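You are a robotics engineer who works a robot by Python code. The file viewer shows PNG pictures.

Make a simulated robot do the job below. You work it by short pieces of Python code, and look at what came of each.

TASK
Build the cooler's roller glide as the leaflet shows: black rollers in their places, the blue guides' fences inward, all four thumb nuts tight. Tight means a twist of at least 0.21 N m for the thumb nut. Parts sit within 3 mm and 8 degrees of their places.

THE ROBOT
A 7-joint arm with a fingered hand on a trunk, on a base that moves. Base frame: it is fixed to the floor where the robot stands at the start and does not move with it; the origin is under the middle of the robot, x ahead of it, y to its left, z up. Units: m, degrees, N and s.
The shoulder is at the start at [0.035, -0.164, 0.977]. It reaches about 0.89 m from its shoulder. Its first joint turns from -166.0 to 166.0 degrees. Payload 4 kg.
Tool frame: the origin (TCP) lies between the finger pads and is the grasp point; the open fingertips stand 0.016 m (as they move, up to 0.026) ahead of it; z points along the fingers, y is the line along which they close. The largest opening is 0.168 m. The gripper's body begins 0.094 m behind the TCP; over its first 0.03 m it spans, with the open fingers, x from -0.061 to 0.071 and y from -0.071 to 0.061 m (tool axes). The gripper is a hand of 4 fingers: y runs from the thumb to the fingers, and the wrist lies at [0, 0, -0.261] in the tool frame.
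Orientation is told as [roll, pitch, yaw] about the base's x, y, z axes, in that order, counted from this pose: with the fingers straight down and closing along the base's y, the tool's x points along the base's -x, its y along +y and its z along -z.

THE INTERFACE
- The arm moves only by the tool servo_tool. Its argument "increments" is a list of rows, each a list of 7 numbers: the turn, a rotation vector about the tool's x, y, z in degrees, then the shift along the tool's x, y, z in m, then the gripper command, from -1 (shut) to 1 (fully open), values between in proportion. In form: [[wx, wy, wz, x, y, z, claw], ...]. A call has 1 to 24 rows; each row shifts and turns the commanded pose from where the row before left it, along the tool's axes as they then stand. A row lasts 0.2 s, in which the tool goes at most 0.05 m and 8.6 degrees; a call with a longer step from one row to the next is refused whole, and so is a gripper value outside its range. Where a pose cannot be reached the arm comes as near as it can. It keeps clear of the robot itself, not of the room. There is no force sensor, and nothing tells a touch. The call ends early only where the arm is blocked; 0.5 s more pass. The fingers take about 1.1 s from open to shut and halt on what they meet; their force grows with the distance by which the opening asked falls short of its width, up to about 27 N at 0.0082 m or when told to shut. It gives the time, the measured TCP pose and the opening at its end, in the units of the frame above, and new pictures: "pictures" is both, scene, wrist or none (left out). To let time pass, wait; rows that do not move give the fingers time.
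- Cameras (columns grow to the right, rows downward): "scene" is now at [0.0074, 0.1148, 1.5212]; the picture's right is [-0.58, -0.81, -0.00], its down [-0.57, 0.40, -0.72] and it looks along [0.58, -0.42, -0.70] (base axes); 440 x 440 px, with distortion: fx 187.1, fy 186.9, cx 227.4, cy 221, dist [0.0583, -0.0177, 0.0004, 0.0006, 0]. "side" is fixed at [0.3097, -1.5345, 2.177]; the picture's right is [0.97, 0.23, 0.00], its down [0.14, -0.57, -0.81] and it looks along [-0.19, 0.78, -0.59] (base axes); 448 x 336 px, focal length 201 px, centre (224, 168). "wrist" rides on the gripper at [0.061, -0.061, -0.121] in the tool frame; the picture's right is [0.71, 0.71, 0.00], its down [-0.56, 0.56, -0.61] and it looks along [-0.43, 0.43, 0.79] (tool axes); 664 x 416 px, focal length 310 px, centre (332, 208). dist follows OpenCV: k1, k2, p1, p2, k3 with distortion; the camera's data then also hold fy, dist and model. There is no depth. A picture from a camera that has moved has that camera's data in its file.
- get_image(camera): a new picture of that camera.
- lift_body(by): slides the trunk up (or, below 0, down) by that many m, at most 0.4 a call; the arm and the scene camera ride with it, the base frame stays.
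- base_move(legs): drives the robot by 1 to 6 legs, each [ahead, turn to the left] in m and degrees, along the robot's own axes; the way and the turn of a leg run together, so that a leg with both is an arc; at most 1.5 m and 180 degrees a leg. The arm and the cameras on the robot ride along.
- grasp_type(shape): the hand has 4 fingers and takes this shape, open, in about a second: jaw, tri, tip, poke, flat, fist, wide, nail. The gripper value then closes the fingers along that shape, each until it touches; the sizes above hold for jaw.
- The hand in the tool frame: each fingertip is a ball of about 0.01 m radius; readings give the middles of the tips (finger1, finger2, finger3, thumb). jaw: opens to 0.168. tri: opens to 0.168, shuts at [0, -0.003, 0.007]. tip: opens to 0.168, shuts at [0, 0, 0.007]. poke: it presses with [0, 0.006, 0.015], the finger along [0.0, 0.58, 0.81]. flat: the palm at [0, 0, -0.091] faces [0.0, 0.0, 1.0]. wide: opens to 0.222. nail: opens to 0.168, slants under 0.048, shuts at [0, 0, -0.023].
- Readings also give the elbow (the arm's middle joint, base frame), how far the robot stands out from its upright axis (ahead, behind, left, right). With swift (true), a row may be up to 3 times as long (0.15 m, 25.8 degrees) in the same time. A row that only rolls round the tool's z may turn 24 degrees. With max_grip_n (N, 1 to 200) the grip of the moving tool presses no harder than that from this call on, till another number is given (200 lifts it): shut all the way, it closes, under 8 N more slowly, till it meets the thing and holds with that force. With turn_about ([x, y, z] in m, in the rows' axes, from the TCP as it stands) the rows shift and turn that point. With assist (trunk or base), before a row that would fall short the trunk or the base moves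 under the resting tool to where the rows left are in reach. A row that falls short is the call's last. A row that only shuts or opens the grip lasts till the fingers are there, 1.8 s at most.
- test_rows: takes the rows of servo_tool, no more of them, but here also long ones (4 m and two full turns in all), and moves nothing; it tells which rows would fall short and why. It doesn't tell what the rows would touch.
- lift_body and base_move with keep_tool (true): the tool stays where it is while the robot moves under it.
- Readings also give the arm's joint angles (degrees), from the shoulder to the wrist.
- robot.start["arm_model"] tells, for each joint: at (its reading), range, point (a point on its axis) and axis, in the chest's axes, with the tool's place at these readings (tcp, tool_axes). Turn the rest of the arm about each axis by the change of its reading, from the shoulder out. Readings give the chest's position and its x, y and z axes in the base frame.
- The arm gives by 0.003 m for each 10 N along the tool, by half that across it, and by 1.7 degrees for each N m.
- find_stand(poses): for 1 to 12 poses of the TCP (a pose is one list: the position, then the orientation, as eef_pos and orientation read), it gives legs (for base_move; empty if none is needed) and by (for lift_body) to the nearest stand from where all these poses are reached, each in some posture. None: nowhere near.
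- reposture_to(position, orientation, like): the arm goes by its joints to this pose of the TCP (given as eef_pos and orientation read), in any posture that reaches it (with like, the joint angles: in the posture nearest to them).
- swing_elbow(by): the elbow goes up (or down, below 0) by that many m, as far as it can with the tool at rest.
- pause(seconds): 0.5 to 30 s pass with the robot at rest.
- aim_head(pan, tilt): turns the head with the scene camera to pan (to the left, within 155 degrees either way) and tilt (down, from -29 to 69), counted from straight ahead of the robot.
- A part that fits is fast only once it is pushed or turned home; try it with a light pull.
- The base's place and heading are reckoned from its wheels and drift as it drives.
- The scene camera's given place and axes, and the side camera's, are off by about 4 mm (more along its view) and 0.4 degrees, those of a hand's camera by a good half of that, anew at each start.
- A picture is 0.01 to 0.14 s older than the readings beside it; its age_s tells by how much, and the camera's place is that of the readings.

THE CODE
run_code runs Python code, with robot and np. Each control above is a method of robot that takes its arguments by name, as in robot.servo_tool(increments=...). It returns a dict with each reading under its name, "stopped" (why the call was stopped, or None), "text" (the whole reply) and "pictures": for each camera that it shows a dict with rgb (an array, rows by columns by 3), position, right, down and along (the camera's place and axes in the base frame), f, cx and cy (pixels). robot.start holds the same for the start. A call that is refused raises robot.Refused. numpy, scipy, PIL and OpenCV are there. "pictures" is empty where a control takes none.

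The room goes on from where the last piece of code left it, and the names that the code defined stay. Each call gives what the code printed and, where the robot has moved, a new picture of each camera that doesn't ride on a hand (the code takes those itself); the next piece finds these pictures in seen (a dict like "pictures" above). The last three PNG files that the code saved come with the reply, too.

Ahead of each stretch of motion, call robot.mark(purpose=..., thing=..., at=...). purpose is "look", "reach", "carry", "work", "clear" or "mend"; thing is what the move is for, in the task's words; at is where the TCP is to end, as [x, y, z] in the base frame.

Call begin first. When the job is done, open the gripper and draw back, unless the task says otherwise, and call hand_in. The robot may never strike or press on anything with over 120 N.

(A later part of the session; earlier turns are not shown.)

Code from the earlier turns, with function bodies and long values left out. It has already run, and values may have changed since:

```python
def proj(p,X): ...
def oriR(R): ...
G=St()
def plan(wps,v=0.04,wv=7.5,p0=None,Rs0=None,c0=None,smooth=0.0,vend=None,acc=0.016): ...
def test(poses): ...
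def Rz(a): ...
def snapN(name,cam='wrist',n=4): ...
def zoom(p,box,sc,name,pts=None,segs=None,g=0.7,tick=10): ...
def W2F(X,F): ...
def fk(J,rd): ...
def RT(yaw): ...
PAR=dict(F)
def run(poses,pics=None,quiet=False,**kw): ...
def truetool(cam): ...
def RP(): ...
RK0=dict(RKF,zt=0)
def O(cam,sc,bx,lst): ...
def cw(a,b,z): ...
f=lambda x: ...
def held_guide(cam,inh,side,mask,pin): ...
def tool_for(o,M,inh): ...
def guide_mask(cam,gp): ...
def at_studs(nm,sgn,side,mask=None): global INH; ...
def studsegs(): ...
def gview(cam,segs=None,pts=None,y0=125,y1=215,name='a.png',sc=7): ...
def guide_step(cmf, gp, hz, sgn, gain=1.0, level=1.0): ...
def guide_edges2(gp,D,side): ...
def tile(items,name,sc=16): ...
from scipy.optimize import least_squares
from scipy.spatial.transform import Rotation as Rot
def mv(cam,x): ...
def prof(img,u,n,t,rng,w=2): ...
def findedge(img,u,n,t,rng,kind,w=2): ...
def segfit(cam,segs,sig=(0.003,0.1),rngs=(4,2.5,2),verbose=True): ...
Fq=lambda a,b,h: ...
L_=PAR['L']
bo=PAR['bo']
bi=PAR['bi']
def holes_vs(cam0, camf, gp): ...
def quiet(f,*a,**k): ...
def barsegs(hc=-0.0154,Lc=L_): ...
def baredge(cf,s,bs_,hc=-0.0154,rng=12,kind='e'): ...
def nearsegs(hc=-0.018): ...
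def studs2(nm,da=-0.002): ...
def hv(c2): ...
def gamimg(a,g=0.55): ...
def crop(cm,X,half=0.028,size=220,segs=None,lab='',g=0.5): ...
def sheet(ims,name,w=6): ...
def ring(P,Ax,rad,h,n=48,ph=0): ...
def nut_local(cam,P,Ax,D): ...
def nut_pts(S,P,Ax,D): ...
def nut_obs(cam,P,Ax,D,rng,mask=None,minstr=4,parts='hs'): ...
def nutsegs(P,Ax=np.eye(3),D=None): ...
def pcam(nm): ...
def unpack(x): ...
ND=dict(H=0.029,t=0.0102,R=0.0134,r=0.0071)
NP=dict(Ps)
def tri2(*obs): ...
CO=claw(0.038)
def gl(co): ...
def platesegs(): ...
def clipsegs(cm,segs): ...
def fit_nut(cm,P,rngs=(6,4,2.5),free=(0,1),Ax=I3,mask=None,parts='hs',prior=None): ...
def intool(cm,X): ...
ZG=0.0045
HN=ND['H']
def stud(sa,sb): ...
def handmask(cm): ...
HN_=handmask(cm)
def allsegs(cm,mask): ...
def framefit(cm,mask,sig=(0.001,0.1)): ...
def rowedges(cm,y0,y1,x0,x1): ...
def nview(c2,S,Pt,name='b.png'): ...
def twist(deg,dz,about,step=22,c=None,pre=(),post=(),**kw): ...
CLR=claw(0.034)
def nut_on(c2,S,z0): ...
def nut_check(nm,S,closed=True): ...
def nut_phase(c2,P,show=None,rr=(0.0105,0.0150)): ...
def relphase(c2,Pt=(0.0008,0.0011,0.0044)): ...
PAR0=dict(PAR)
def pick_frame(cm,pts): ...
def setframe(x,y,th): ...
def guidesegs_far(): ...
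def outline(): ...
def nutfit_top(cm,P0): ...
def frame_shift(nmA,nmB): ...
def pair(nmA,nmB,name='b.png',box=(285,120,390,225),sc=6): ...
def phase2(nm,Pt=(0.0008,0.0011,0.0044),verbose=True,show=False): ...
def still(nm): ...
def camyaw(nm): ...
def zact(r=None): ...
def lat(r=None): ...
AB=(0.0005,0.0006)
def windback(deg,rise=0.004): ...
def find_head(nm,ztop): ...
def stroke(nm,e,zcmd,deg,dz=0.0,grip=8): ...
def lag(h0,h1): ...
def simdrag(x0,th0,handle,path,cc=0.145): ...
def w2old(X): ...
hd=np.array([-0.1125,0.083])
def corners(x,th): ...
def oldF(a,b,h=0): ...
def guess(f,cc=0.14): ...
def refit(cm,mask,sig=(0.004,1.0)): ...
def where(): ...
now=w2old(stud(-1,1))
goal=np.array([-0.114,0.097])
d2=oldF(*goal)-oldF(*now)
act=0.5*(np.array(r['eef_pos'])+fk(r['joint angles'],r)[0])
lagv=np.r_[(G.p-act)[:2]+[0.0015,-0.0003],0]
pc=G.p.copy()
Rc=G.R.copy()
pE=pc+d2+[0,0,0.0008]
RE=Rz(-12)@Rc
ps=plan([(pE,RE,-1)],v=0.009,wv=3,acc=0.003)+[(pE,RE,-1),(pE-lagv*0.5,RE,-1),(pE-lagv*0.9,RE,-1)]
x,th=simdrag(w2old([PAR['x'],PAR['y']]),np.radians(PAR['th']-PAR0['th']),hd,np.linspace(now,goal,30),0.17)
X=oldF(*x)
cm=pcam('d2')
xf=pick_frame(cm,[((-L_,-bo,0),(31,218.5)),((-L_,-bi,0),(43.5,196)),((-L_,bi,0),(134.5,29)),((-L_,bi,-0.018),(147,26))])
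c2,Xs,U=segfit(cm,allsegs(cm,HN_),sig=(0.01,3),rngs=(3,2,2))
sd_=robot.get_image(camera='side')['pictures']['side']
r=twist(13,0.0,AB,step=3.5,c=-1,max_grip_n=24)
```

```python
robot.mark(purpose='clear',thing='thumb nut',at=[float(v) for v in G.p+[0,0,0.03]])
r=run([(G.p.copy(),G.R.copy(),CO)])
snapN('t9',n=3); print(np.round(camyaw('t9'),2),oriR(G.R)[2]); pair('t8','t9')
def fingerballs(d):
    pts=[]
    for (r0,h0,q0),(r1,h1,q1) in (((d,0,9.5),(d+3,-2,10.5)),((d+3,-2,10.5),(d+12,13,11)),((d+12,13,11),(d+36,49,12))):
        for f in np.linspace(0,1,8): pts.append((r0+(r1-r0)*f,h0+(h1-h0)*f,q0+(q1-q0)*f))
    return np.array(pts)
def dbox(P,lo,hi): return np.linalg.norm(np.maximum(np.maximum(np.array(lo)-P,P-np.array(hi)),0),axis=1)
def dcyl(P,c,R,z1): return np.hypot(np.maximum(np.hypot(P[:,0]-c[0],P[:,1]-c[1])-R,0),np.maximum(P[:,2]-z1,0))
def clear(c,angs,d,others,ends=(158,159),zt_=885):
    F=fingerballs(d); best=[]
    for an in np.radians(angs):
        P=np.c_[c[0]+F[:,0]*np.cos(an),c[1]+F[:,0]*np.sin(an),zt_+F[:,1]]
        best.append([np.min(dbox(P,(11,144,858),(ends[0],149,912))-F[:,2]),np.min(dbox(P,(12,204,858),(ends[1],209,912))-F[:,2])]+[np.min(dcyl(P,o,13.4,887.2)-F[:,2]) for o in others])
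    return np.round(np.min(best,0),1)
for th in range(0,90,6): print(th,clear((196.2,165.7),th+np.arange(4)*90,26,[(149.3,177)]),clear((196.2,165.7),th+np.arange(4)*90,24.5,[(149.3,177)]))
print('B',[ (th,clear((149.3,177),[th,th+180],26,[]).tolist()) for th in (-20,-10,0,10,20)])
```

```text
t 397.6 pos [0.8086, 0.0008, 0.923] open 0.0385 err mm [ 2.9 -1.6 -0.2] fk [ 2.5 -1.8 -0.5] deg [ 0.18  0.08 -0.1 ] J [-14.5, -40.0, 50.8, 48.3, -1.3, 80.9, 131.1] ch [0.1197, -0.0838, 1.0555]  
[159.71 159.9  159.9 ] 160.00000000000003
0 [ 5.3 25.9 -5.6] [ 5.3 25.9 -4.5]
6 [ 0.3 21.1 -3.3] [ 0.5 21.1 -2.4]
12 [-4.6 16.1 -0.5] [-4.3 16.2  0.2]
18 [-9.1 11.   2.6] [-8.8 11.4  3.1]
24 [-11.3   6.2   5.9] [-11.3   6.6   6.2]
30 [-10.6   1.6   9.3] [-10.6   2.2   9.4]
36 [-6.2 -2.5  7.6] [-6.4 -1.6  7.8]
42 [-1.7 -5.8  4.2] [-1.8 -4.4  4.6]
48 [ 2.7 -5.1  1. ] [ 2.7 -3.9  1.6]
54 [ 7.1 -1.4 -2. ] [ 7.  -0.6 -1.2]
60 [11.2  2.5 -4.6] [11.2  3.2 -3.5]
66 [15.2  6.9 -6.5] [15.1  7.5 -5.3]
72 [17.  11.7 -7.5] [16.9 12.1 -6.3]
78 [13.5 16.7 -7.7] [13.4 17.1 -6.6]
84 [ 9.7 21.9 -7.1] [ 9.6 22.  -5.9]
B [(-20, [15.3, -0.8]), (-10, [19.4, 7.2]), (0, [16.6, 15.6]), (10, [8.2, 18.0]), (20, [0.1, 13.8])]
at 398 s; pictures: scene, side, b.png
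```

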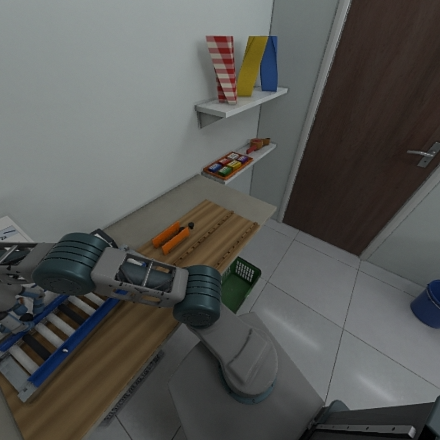

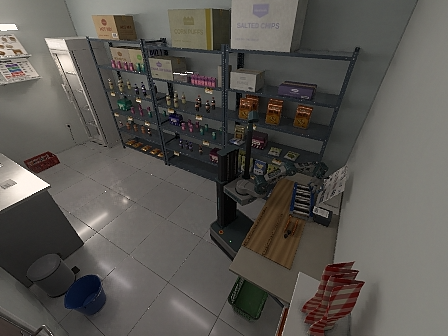

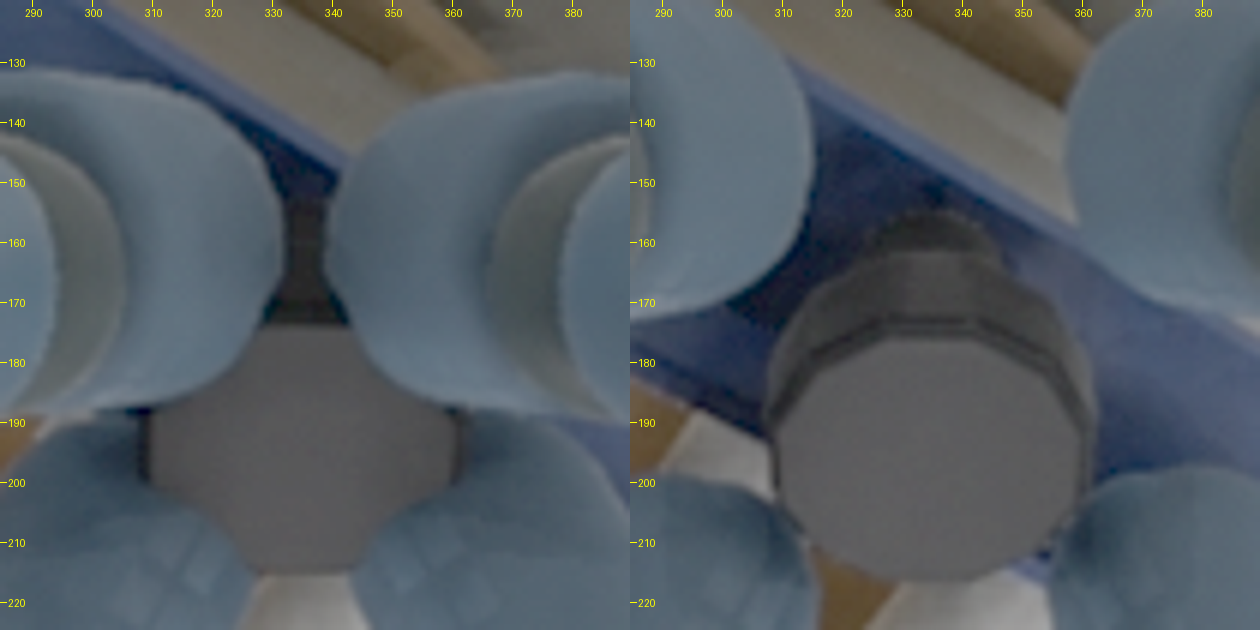

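```python
pc=G.p.copy(); Rc=G.R.copy(); RC_=RT(-111.35); pC=NP['C']+[0,0,ZG]
ps=plan([(np.r_[pc[:2],0.962],Rc,CO),(np.r_[pC[:2]*0.5+pc[:2]*0.5,0.972],RT(-155),CO),(np.r_[pC[:2],0.955],RC_,CO)],smooth=0.02,wv=8.3)
for p,R,c_ in ps[::2]: print(np.round(np.ravel(W2F(p,RK0))*1e3),np.round(oriR(R),1),round(c_,2))
t_=test(ps); assert 'every row' in t_['text']
robot.mark(purpose='reach',thing='thumb nut',at=[float(v) for v in pC])
r=run(ps)
r=robot.grasp_type(shape='tip'); G.last=r; G.c=1.0; print(r['text'])
snapN('nC0',n=3); cm=pcam('nC0')
zoom(cm,(0,0,664,416),2,'a.png',segs=clipsegs(cm,nutsegs(NP['C'])+nutsegs(NP['B'])+platesegs()+outline()),g=0.6,tick=50)
```

```text
[-386.  252.  938.] [  0.   0. 160.] -0.55
[-342.  245.  964.] [  0.    0.  166.8] -0.55
[-266.  234.  966.] [  0.    0.  178.6] -0.55
[-190.  223.  969.] [   0.     0.  -169.7] -0.55
[-114.  212.  971.] [   0.     0.  -157.9] -0.55
[-38. 200. 969.] [   0.     0.  -146.5] -0.55
[ 38. 189. 964.] [   0.     0.  -135.1] -0.55
[114. 178. 960.] [   0.     0.  -123.7] -0.55
[181. 168. 956.] [   0.     0.  -113.6] -0.55
every row is in reach
fingertips at the last pose, as now bent (base frame): [[0.569, -0.506, 0.947], [0.585, -0.543, 0.947], [0.548, -0.559, 0.946], [0.532, -0.522, 0.947]]
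t 402.3 pos [0.5592, -0.5317, 0.9558] open 0.0384 err mm [0.2 0.3 0.8] fk [-1.8 -0.2 -0.7] deg [-0.07 -0.19 -0.25] J [49.5, -50.3, 30.5, 75.9, -0.2, 73.4, -12.2] ch [0.1179, -0.0818, 1.0537]  
time_s: 403.2
eef_pos: [0.559, -0.5318, 0.9559]
orientation: [0.2, 0.0, -111.4]
opening: 0.1675
shape: tip
fingertips: [[0.1137, 0.0002, -0.0051], [-0.0004, 0.0918, 0.0082], [-0.1158, 0.0003, -0.005], [0.0001, -0.0912, 0.0072]]
joint angles: [49.5, -50.3, 30.5, 75.9, -0.2, 73.4, -12.2]
elbow: [0.3202, -0.3725, 1.2617]
trunk travel left (down, up): [-0.541, 0.049]
robot x, y, heading: [0.118, -0.0835, -34.8]
stands out: [0.721, 0.259, 0.267, 0.267]
chest position: [0.1179, -0.0819, 1.0537]
chest axes: [[0.8213, -0.5705, 0.0], [0.5705, 0.8213, 0.0], [0.0, 0.0, 1.0]]
head pan, tilt: [-35.5, 44.2]
at 403 s; pictures: scene, side, a.png
```

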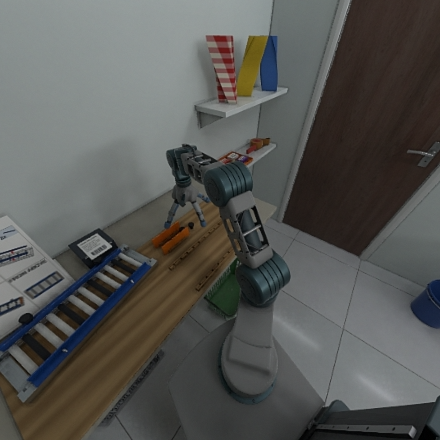

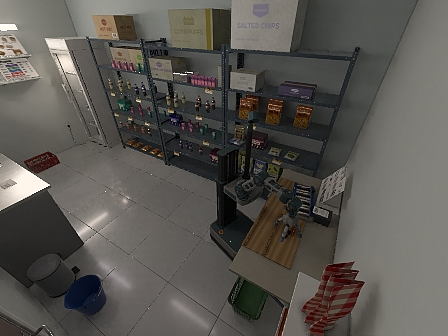

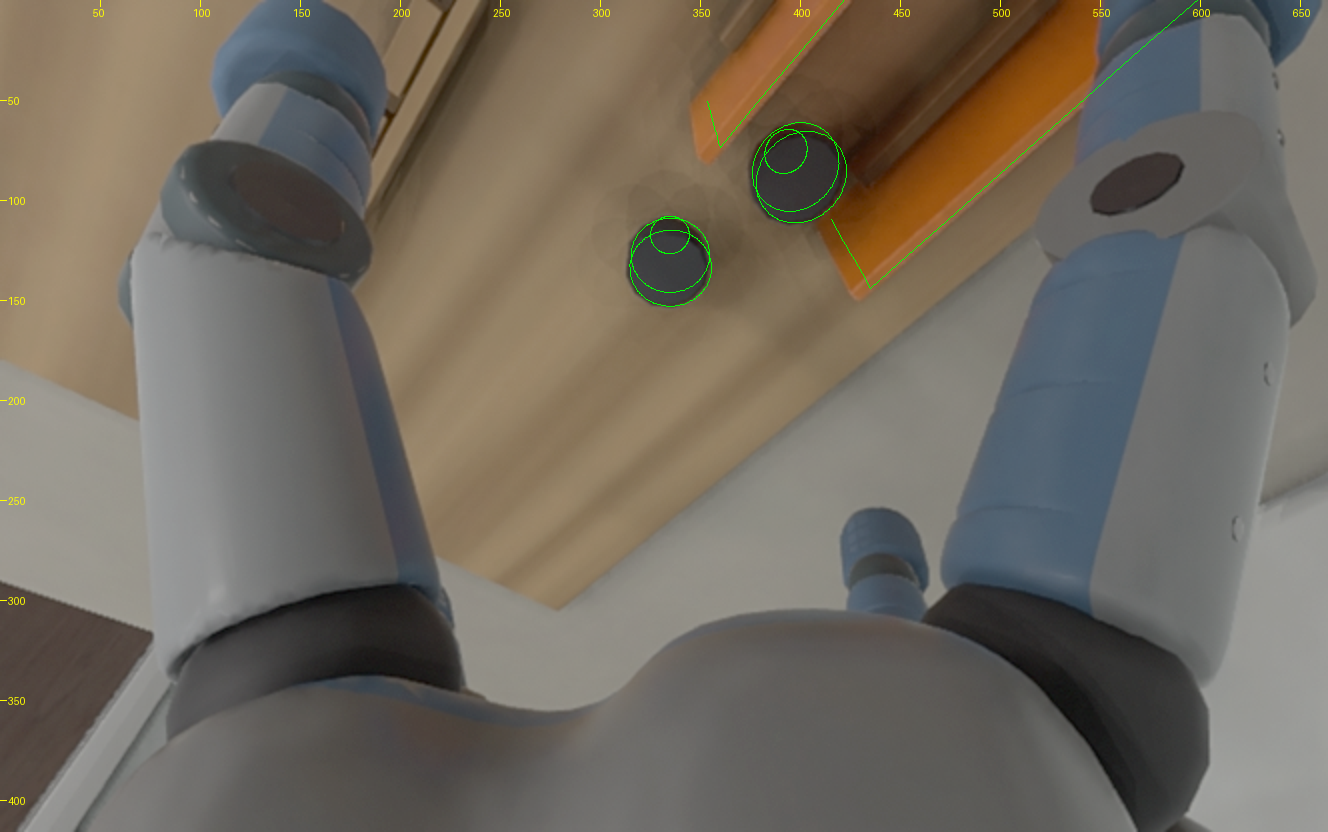

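```python
PC,ob=fit_nut(cm,NP['C']); PB,ob=fit_nut(cm,NP['B'])
pC=PC+[0,0,ZG]
ps=plan([(pC+[0,0,0.035],RC_,CO),(pC+[0,0,0.02],RC_,CO)],v=0.012,acc=0.008); ps=[(p,R,max(CO,1-0.45*(i+1))) for i,(p,R,c_) in enumerate(ps)]+[(pC+[0,0,0.02],RC_,CO)]
print([round(c_,2) for _,_,c_ in ps])
r=run(ps)
snapN('nC1',n=3); cm=pcam('nC1'); PC,ob=fit_nut(cm,PC); print(np.round(intool(cm,PC)*1e3,1),r['fingertips'])
zoom(cm,(0,0,664,416),2,'a.png',segs=clipsegs(cm,nutsegs(PC)+nutsegs(PB)+platesegs()),g=0.6,tick=50)
```

```text
nut fit n 24 mad 0.16 rack [197.1 164.8 887.2]
  nut fit n 19 mad 0.26 rack [150.3 176.1 887.2]
[0.55, 0.1, -0.35, -0.55, -0.55, -0.55]
t 405.0 pos [0.5579, -0.5322, 0.9101] open 0.0566 err mm [ 0.1  0.4 -1.6] fk [-2.5  0.5 -2.1] deg [-0.02 -0.1  -0.35] J [50.7, -51.7, 33.3, 80.5, -0.1, 66.1, -12.0] ch [0.1179, -0.0819, 1.0537]  
  nut fit n 28 mad 0.18 rack [197.4 163.9 887.2]
[-0.   0.9 23.3] [[0.1236, 0.0002, -0.0125], [0.0002, 0.0395, 0.0068], [-0.1245, -0.0002, -0.013], [0.0005, -0.0346, 0.0071]]
at 405 s; pictures: scene, side, a.png
```

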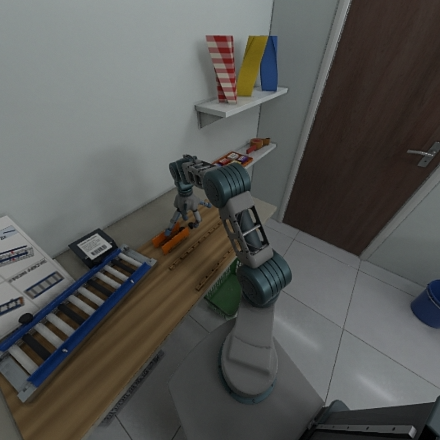

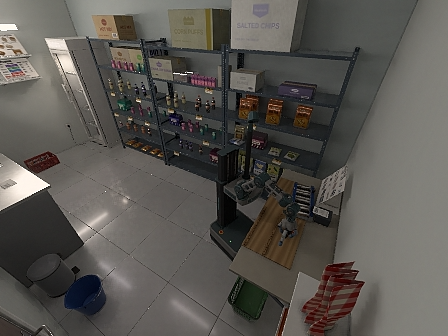

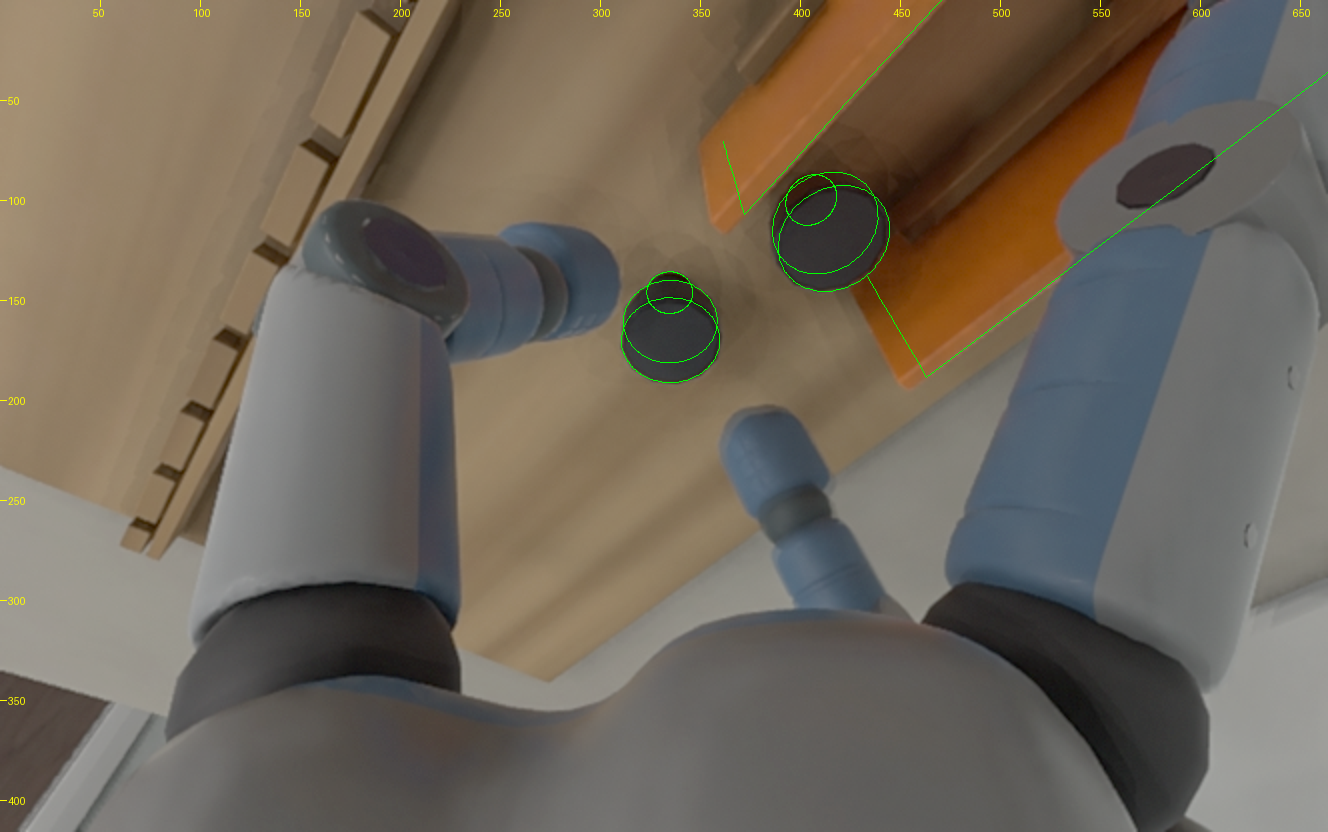

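```python
ZG2=0.0038
e=intool(cm,PC)-np.array([0.0008,0.0008,ZG2]); pg=G.p+G.R@e
r=run(plan([(pg,RC_,CO)],v=0.010,acc=0.006))
snapN('nC2',n=3); cm=pcam('nC2'); PC,ob=fit_nut(cm,PC); print(np.round(intool(cm,PC)*1e3,1),r['fingertips']); pair('nA1','nC2')
```

```text
t 406.3 pos [0.5573, -0.5328, 0.8923] open 0.0369 err mm [-0.3  0.6  0.1] fk [-2.3  0.6 -1.1] deg [-0.07 -0.18 -0.26] J [51.0, -52.0, 34.8, 81.9, -0.1, 63.1, -12.1] ch [0.1179, -0.0819, 1.0537]  
  nut fit n 28 mad 0.16 rack [197.1 164.6 887.2]
[0.9 1.2 4.3] [[0.1236, 0.0002, -0.0125], [0.0005, 0.0282, 0.0067], [-0.1243, -0.0004, -0.0108], [-0.0011, -0.0277, 0.007]]
at 406 s; pictures: scene, side, b.png
```

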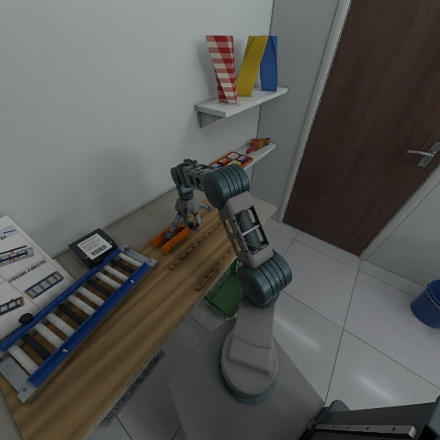

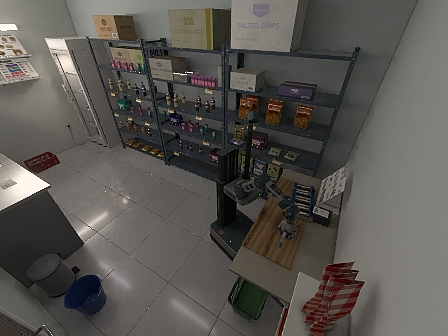

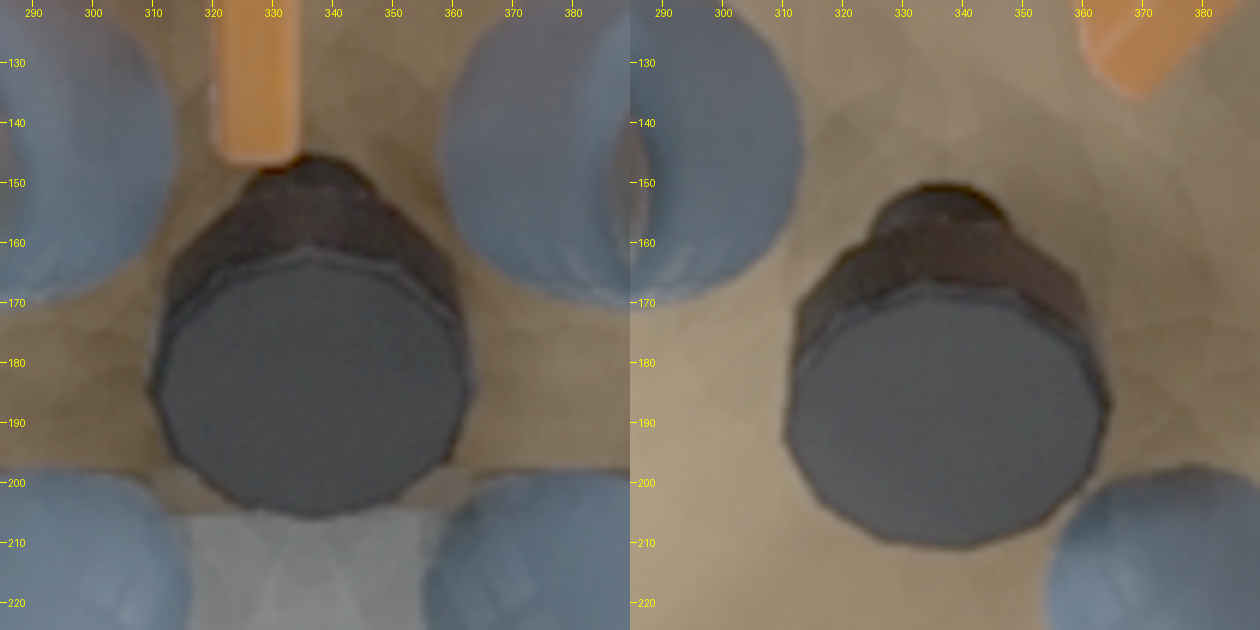

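```python
pc=G.p.copy()
r=run([(pc,RC_,-1)],max_grip_n=7)
robot.mark(purpose='carry',thing='thumb nut',at=[float(v) for v in stud(1,-1)+[0,0,0.025]])
snapN('nC3',n=3); print(r['fingertips'])
r=run([(pc+[0,0,z],RC_,-1) for z in (0.004,0.012,0.022)])
snapN('nC4',n=3); cm=pcam('nC4'); pair('nC3','nC4')
def held_nut(cm,Pt0=(0.0008,0.001,0.0042),parts='hs'):
    """top middle and tilt of the held nut, in tool axes"""
    tp,tR=truetool(cm); x=np.r_[Pt0,0,0]
    def pose(x): return tp+tR@x[:3], tR@Rot.from_rotvec([x[3],x[4],0]).as_matrix()@np.diag([1.,-1,-1])
    for rng in (4,2.5,2):
        P,Ax=pose(x); ob=nut_obs(cm,P,Ax,ND,rng,minstr=2.5)
        def rs(x):
            P,Ax=pose(x); return np.r_[((proj(cm,nut_pts([o[0] for o in ob],P,Ax,ND))-np.array([o[1] for o in ob]))*np.array([o[2] for o in ob])).sum(1)/0.35,(x[2]-Pt0[2])/0.0004,x[3:]/0.1]
        s_=least_squares(rs,x,loss='soft_l1',x_scale=[1e-3]*3+[0.03]*2); x=s_.x
    P,Ax=pose(x); B_=intool(cm,P-Ax[:,2]*ND['H'])
    print('  held nut top',np.round(x[:3]*1e3,2),'bottom',np.round(B_*1e3,2),'tilt',np.round(np.degrees(x[3:]),1),'n',len(ob)); return x[:3],B_
held_nut(pcam('nC2')); held_nut(pcam('nC3')); Tn,Bn=held_nut(cm)
```

```text
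t 407.7 pos [0.5572, -0.5328, 0.8924] open 0.0234 err mm [-0.4  0.6  0.2] fk [-2.2  0.6 -1.1] deg [-0.07 -0.19 -0.26] J [51.0, -52.0, 34.8, 81.9, -0.1, 63.1, -12.1] ch [0.1179, -0.0819, 1.0537]  
[[0.1158, 0.0006, -0.0056], [-0.0005, 0.021, 0.0057], [-0.1152, -0.0005, -0.0041], [0.0, -0.0201, 0.0058]]
t 408.8 pos [0.5556, -0.5333, 0.9124] open 0.0233 err mm [-2.   0.1 -1.8] fk [-0.2  0.3 -1.4] deg [-0.04 -0.2  -0.16] J [52.7, -54.1, 34.4, 78.7, -0.2, 66.7, -11.7] ch [0.1195, -0.0825, 1.0569]  
  held nut top [0.84 1.29 4.3 ] bottom [ 0.85  1.02 33.3 ] tilt [0.5 0. ] n 28
  held nut top [0.84 0.63 3.97] bottom [ 0.91  1.07 32.97] tilt [-0.9  0.1] n 24
  held nut top [0.86 0.66 4.04] bottom [ 0.85  1.15 33.03] tilt [-1. -0.] n 23
at 409 s; pictures: scene, side, b.png
```

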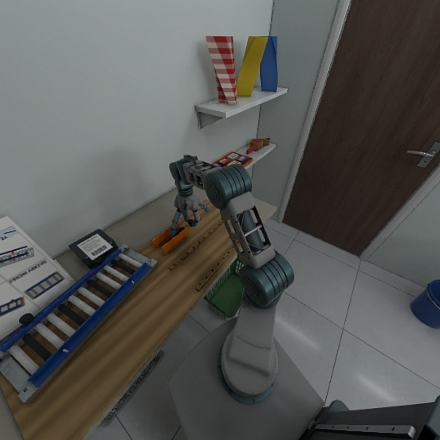

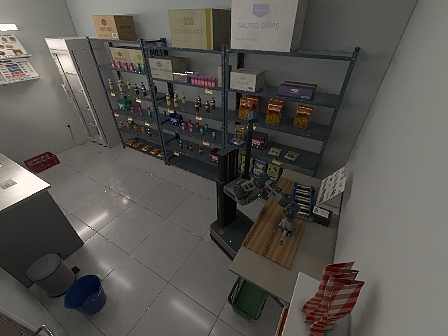

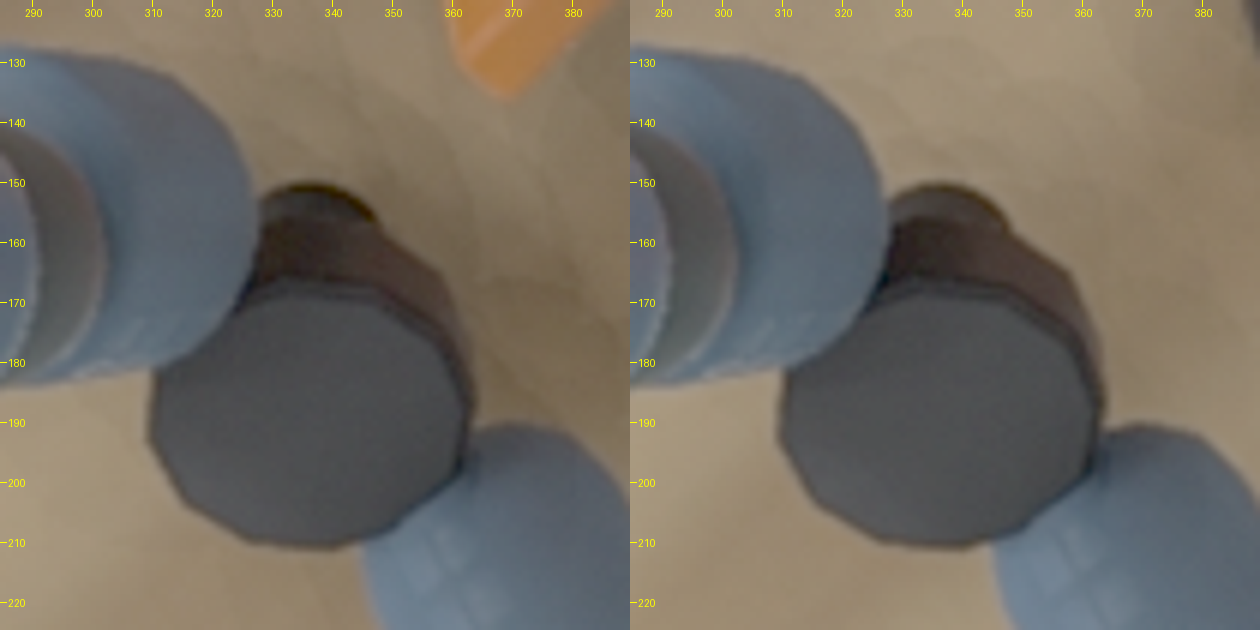

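```python
S3=stud(1,-1); Rs=RT(76); pS=S3+[0,0,HN+ZG+0.016]; print(S3,w2old(S3))
pc=G.p.copy()
ps=plan([(np.r_[pc[:2],0.962],RC_,-1),(np.r_[(pc[:2]+pS[:2])/2,0.966],RT(-17),-1),(pS+[0,0,0.008],Rs,-1),(pS,Rs,-1)],smooth=0.02,acc=0.014,v=0.04,wv=8.4)
for p,R,c_ in ps[::3]: print(np.round(np.ravel(W2F(p,RK0))*1e3),np.round(oriR(R),1),round(c_,2))
t_=test(ps); assert 'every row' in t_['text']
r=run(ps)
snapN('u1',n=4); cm=pcam('u1'); print(r['fingertips'],r["joints allow a turn about the tool's z of"]); Tn,Bn=held_nut(cm); print('stud in tool',intool(cm,S3)*1e3)
zoom(cm,(0,0,664,416),2,'a.png',segs=clipsegs(cm,outline()),g=0.6,tick=50); nview(cm,S3,Tn)
```

```text
[ 0.6104 -0.2003  0.9032] [ 0.1348 -0.0334]
[198. 165. 928.] [   0.     0.  -111.4] -1.0
[172. 161. 963.] [  0.    0.  -96.4] -1.0
[127. 156. 964.] [  0.    0.  -71.6] -1.0
[ 83. 150. 965.] [  0.    0.  -46.7] -1.0
[ 39. 144. 966.] [  0.    0.  -21.9] -1.0
[ -5. 139. 965.] [0. 0. 3.] -1.0
[-50. 133. 963.] [ 0.   0.  27.8] -1.0
[-95. 127. 962.] [ 0.   0.  52.7] -1.0
[-134.  122.  961.] [ 0.   0.  74.8] -1.0
every row is in reach
fingertips at the last pose, as now bent (base frame): [[0.586, -0.3, 0.948], [0.591, -0.196, 0.945], [0.637, -0.099, 0.949], [0.63, -0.206, 0.945]]
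t 415.0 pos [0.6112, -0.2015, 0.9523] open 0.0233 err mm [ 0.8 -1.2 -0.4] fk [ 1.  -2.4 -2. ] deg [ 0.05 -0.08 -0.3 ] J [44.6, -90.1, 23.9, 87.7, -0.1, 68.3, -154.9] ch [0.1197, -0.0835, 1.0584]  
[[0.0973, -0.0005, 0.0049], [-0.0005, 0.021, 0.0057], [-0.098, -0.0005, 0.0058], [0.0, -0.0201, 0.0058]] [320.0, -10.0]
  held nut top [0.81 0.67 4.14] bottom [ 0.9   1.62 33.13] tilt [-1.9  0.2] n 21
stud in tool [-1.2216  1.1836 47.7989]
at 415 s; pictures: scene, side, a.png, b.png
```

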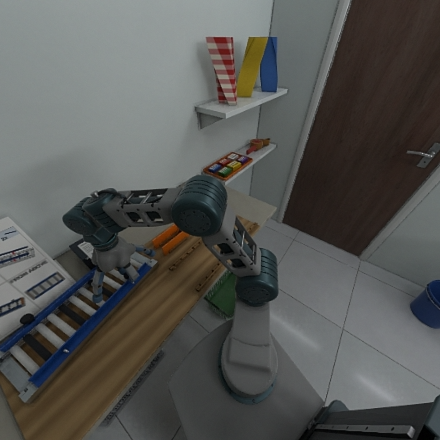

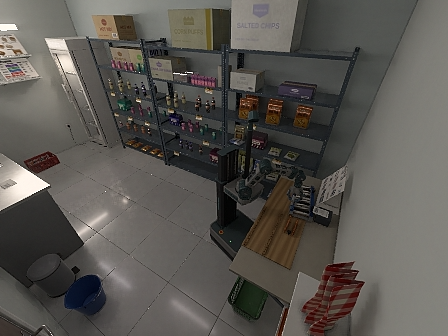

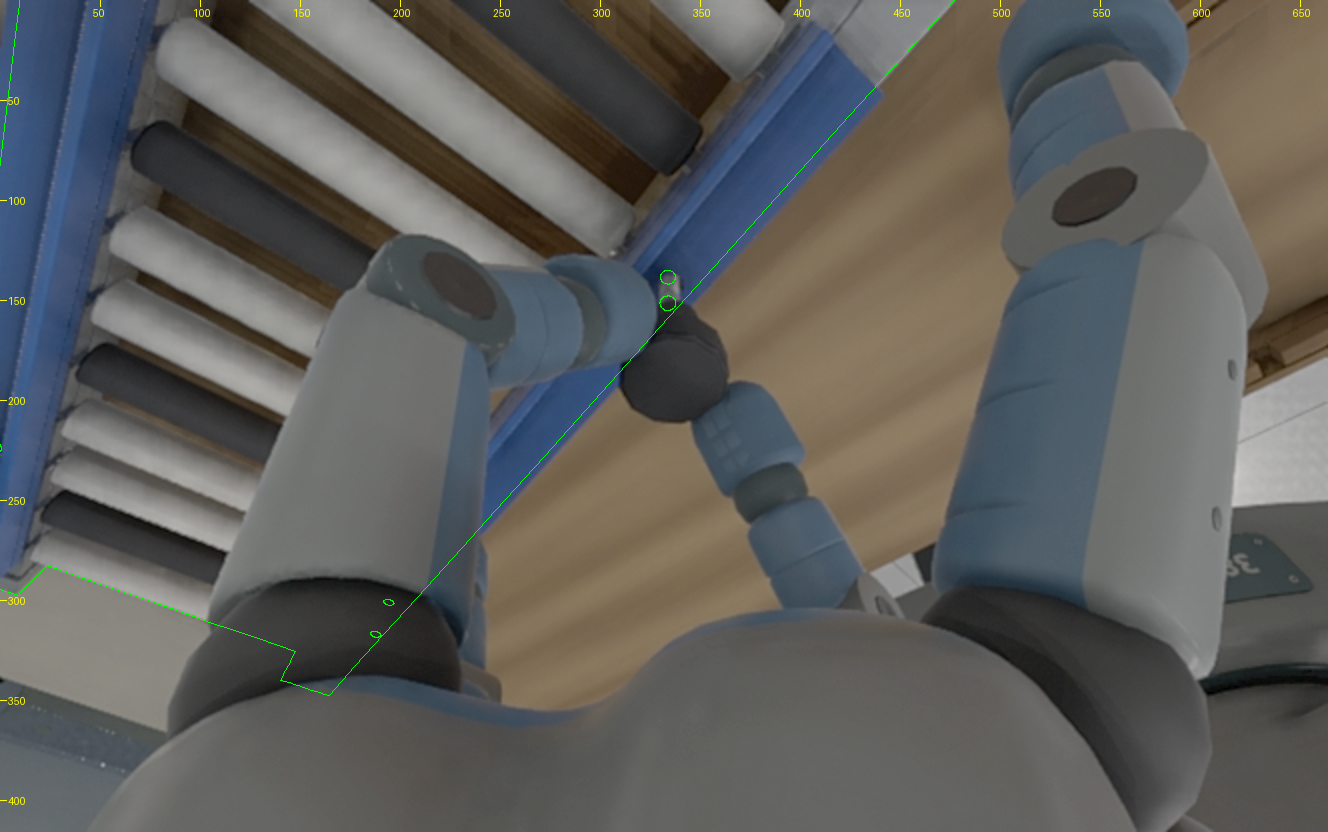

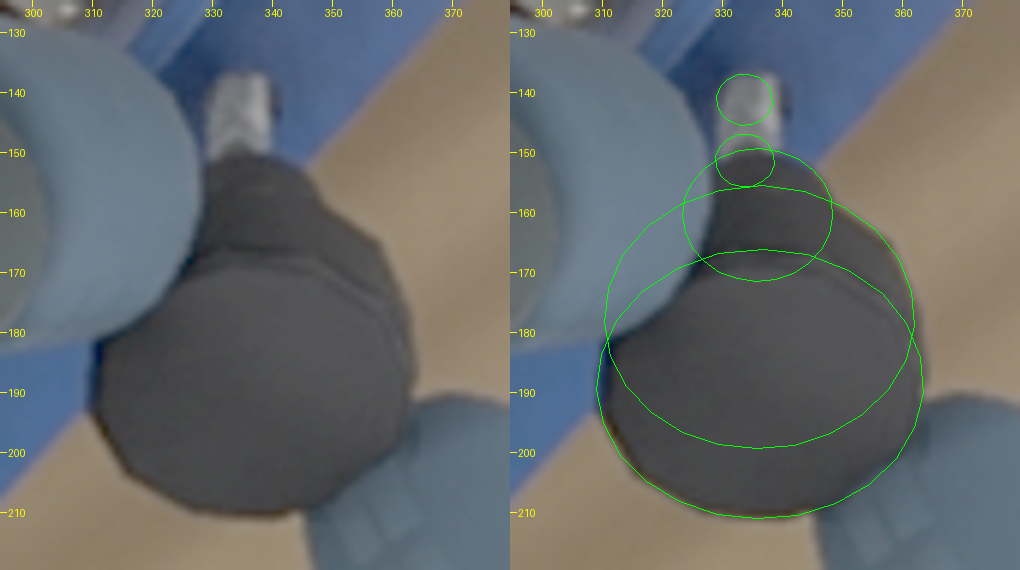

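```python
pc=G.p.copy(); Rc=G.R.copy(); sh=G.R@np.array([-0.0018,0.00015,0])
r=run([(pc+sh*f-[0,0,z],Rc,-1) for f,z in ((0.5,0.003),(1,0.007),(1,0.0105))])
snapN('u2',n=4); cm=pcam('u2'); print(r['fingertips']); Tn,Bn=held_nut(cm); print('stud in tool',intool(cm,S3)*1e3); nview(cm,S3,Tn)
```

```text
t 416.1 pos [0.6111, -0.1997, 0.9413] open 0.0233 err mm [ 0.4 -1.2 -0.9] fk [ 0.6 -2.4 -1.7] deg [ 0.09 -0.08 -0.31] J [44.8, -90.5, 24.7, 88.6, -0.2, 66.6, -154.6] ch [0.1197, -0.0836, 1.0584]  
[[0.0973, -0.0005, 0.0049], [-0.0005, 0.021, 0.0057], [-0.098, -0.0005, 0.0058], [0.0, -0.0201, 0.0058]]
  held nut top [0.78 0.71 4.13] bottom [ 0.98  1.49 33.12] tilt [-1.5  0.4] n 22
stud in tool [ 0.4462  0.7939 37.6033]
at 416 s; pictures: scene, side, b.png
```

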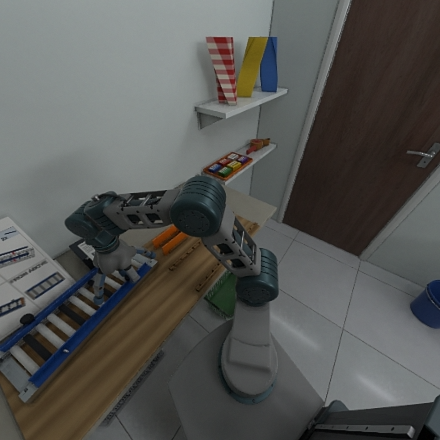

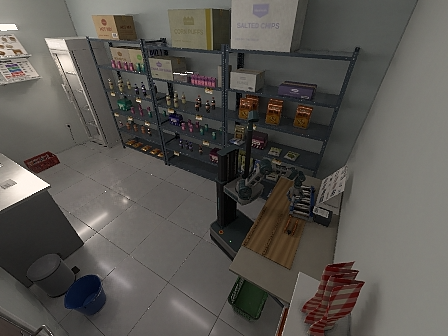

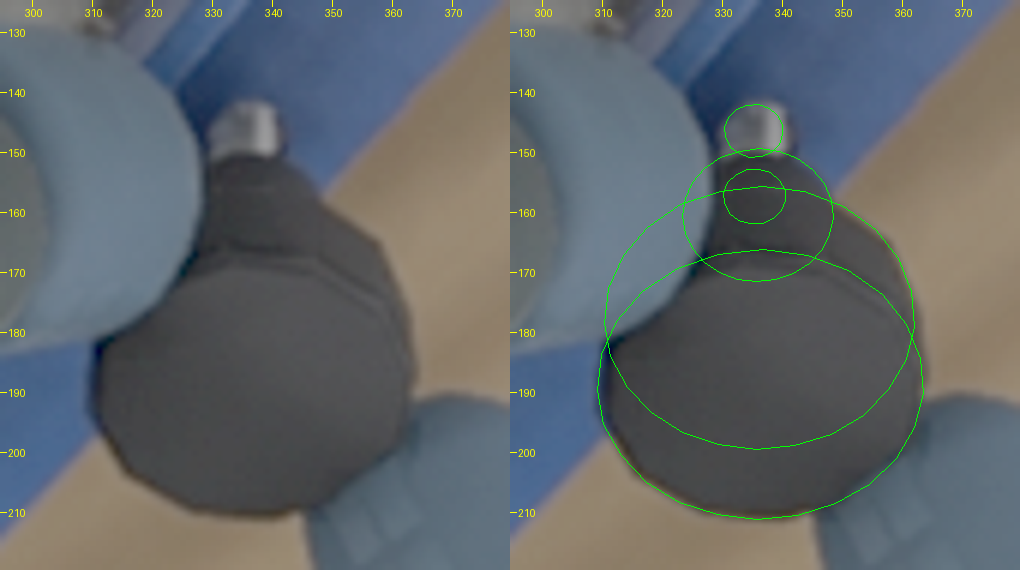

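```python
pc=G.p.copy(); sh=G.R@np.array([-0.0003,-0.0005,0])
r=run([(pc+sh*f-[0,0,z],Rc,-1) for f,z in ((1,0.002),(1,0.004),(1,0.006),(1,0.0085))])
snapN('u3',n=3); cm=pcam('u3'); Tn,Bn=held_nut(cm); print('stud in tool',intool(cm,S3)*1e3); nview(cm,S3,Tn)
```

```text
t 417.2 pos [0.6124, -0.1989, 0.9336] open 0.0233 err mm [ 1.1 -0.6 -0.1] fk [ 1.2 -2.  -0.8] deg [ 0.06 -0.08 -0.4 ] J [44.7, -90.5, 25.4, 89.1, -0.1, 65.4, -154.5] ch [0.1197, -0.0836, 1.0584]  
  held nut top [0.78 0.72 4.14] bottom [ 1.35  1.18 33.13] tilt [-0.9  1.1] n 22
stud in tool [ 1.6185  1.4265 30.1384]
at 417 s; pictures: scene, side, b.png
```

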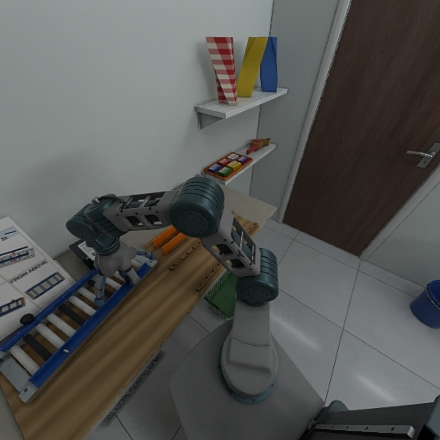

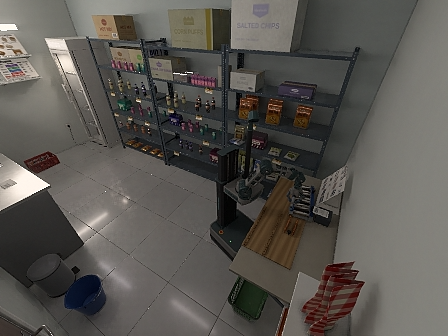

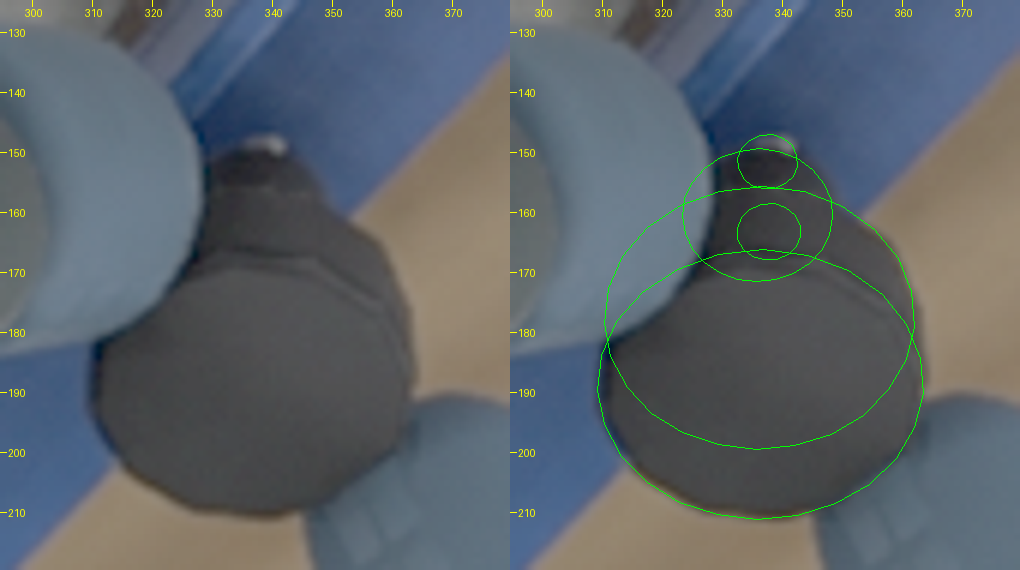

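```python
AB=(0.0008,0.0008)
robot.mark(purpose='work',thing='thumb nut',at=[float(v) for v in np.r_[G.p[:2],0.9225]])
h0=phase2('u3')[0]
r=twist(318,0.0008,AB,step=22,pre=[[0,0,0,0.0005*k,0.0003*k,0.0070*f,-1] for k,f in ((1,0.4),(0,0.4),(0,0.2))])
snapN('u4',n=3); cm=pcam('u4'); print(r['fingertips'],zact(),lat()); phase2('u4'); held_nut(cm); print('stud in tool',intool(cm,S3)*1e3); pair('u3','u4'); still('u4')
```

```text
u3 corner rel hand 7.2 world 8.3  n 50 rms 0.65  centre [0.5  1.08 4.4 ] yaw 75.7
t 421.3 pos [0.6123, -0.1988, 0.9262] open 0.0231 err mm [ 2.1 -0.6  0.3] fk [1.5 0.3 0.3] deg [ 0.25 -0.35 -0.04] J [42.9, -88.6, 24.2, 91.6, -0.4, 63.8, 163.3] ch [0.1191, -0.0815, 1.0548]  
[[0.0973, -0.0005, 0.0049], [-0.0005, 0.021, 0.0057], [-0.098, -0.0005, 0.0058], [-0.0001, -0.0183, 0.0064]] 0.9261931871433855 0.0018046945058450522
  u4 corner rel hand 9.1 world 22.1  n 45 rms 0.59  centre [0.09 1.8  4.4 ] yaw 117.9
  held nut top [0.77 1.16 3.37] bottom [ 1.11  1.56 32.37] tilt [-0.8  0.7] n 21
stud in tool [ 1.2876  2.2862 22.7172]
at 421 s; pictures: scene, side, b.png, a.png
```

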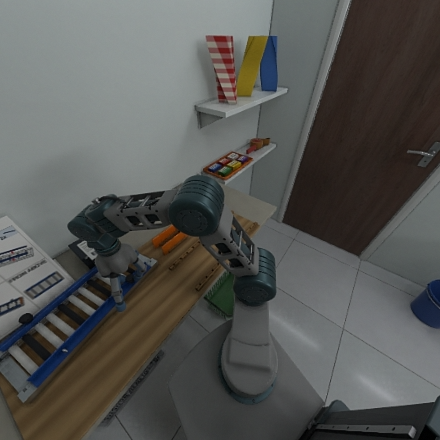

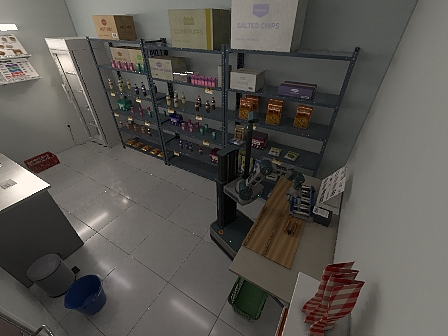

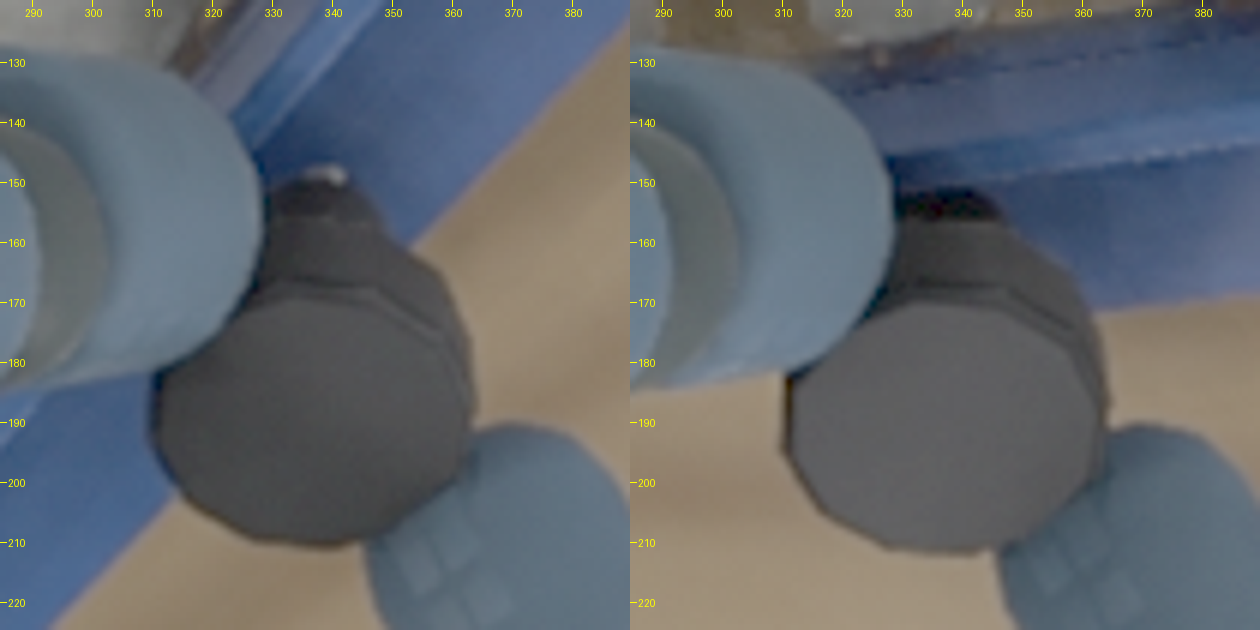

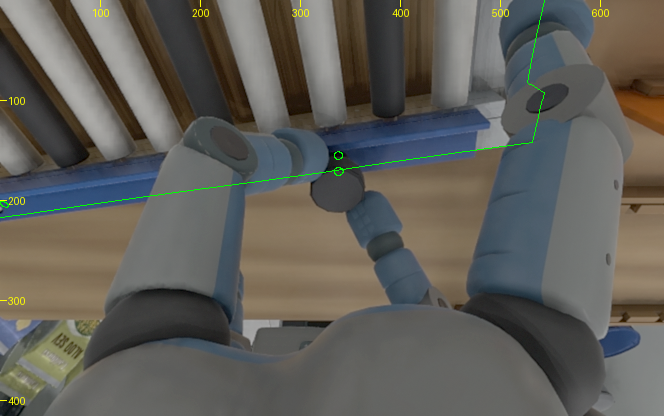

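```python
pc=G.p.copy(); Rc=G.R.copy()
r=run([(pc+[0,0,0.001],Rc,CO),(pc+[0,0,0.005],Rc,CO),(pc+[0,0,0.010],Rc,CO)])
r=robot.grasp_type(shape='jaw'); G.last=r; G.c=1.0; print(r['fingertips'])
r=twist(-326,0.0,AB,step=24,c=CLR,post=[[0,0,0,0,0,0.004,CLR]])
ztop=0.9224
e,h0,w0=find_head('u5',ztop); print(r['fingertips'],r["joints allow a turn about the tool's z of"]); pair('u4','u5'); still('u5')
```

```text
t 422.9 pos [0.6107, -0.198, 0.935] open 0.0376 err mm [ 0.5  0.2 -0.9] fk [ 0.4  0.5 -1.4] deg [ 0.24 -0.15 -0.03] J [42.5, -88.2, 23.3, 91.2, -0.5, 65.3, 163.4] ch [0.1192, -0.0814, 1.0548]  
[[0.0932, 0.0008, 0.0061], [-0.001, 0.0911, 0.0079], [-0.0934, 0.0, 0.0072], [0.0001, -0.0923, 0.0067]]
t 427.6 pos [0.6101, -0.1976, 0.9306] open 0.0332 err mm [-0.7  1.  -1.3] fk [ 1.   0.2 -1.3] deg [ 0.02 -0.09 -0.1 ] J [42.4, -88.2, 23.8, 91.2, 0.0, 64.9, -162.9] ch [0.1192, -0.0814, 1.0545]  
  u5 corner rel hand 13.7 world 23.1  n 54 rms 0.50  centre [0.44 1.   8.17] yaw 83.9
[[0.0268, 0.0004, 0.0074], [-0.0004, 0.0255, 0.0061], [-0.0254, 0.0005, 0.0068], [0.0002, -0.0252, 0.0061]] [330.0, -10.0]
at 428 s; pictures: scene, side, b.png, a.png
```

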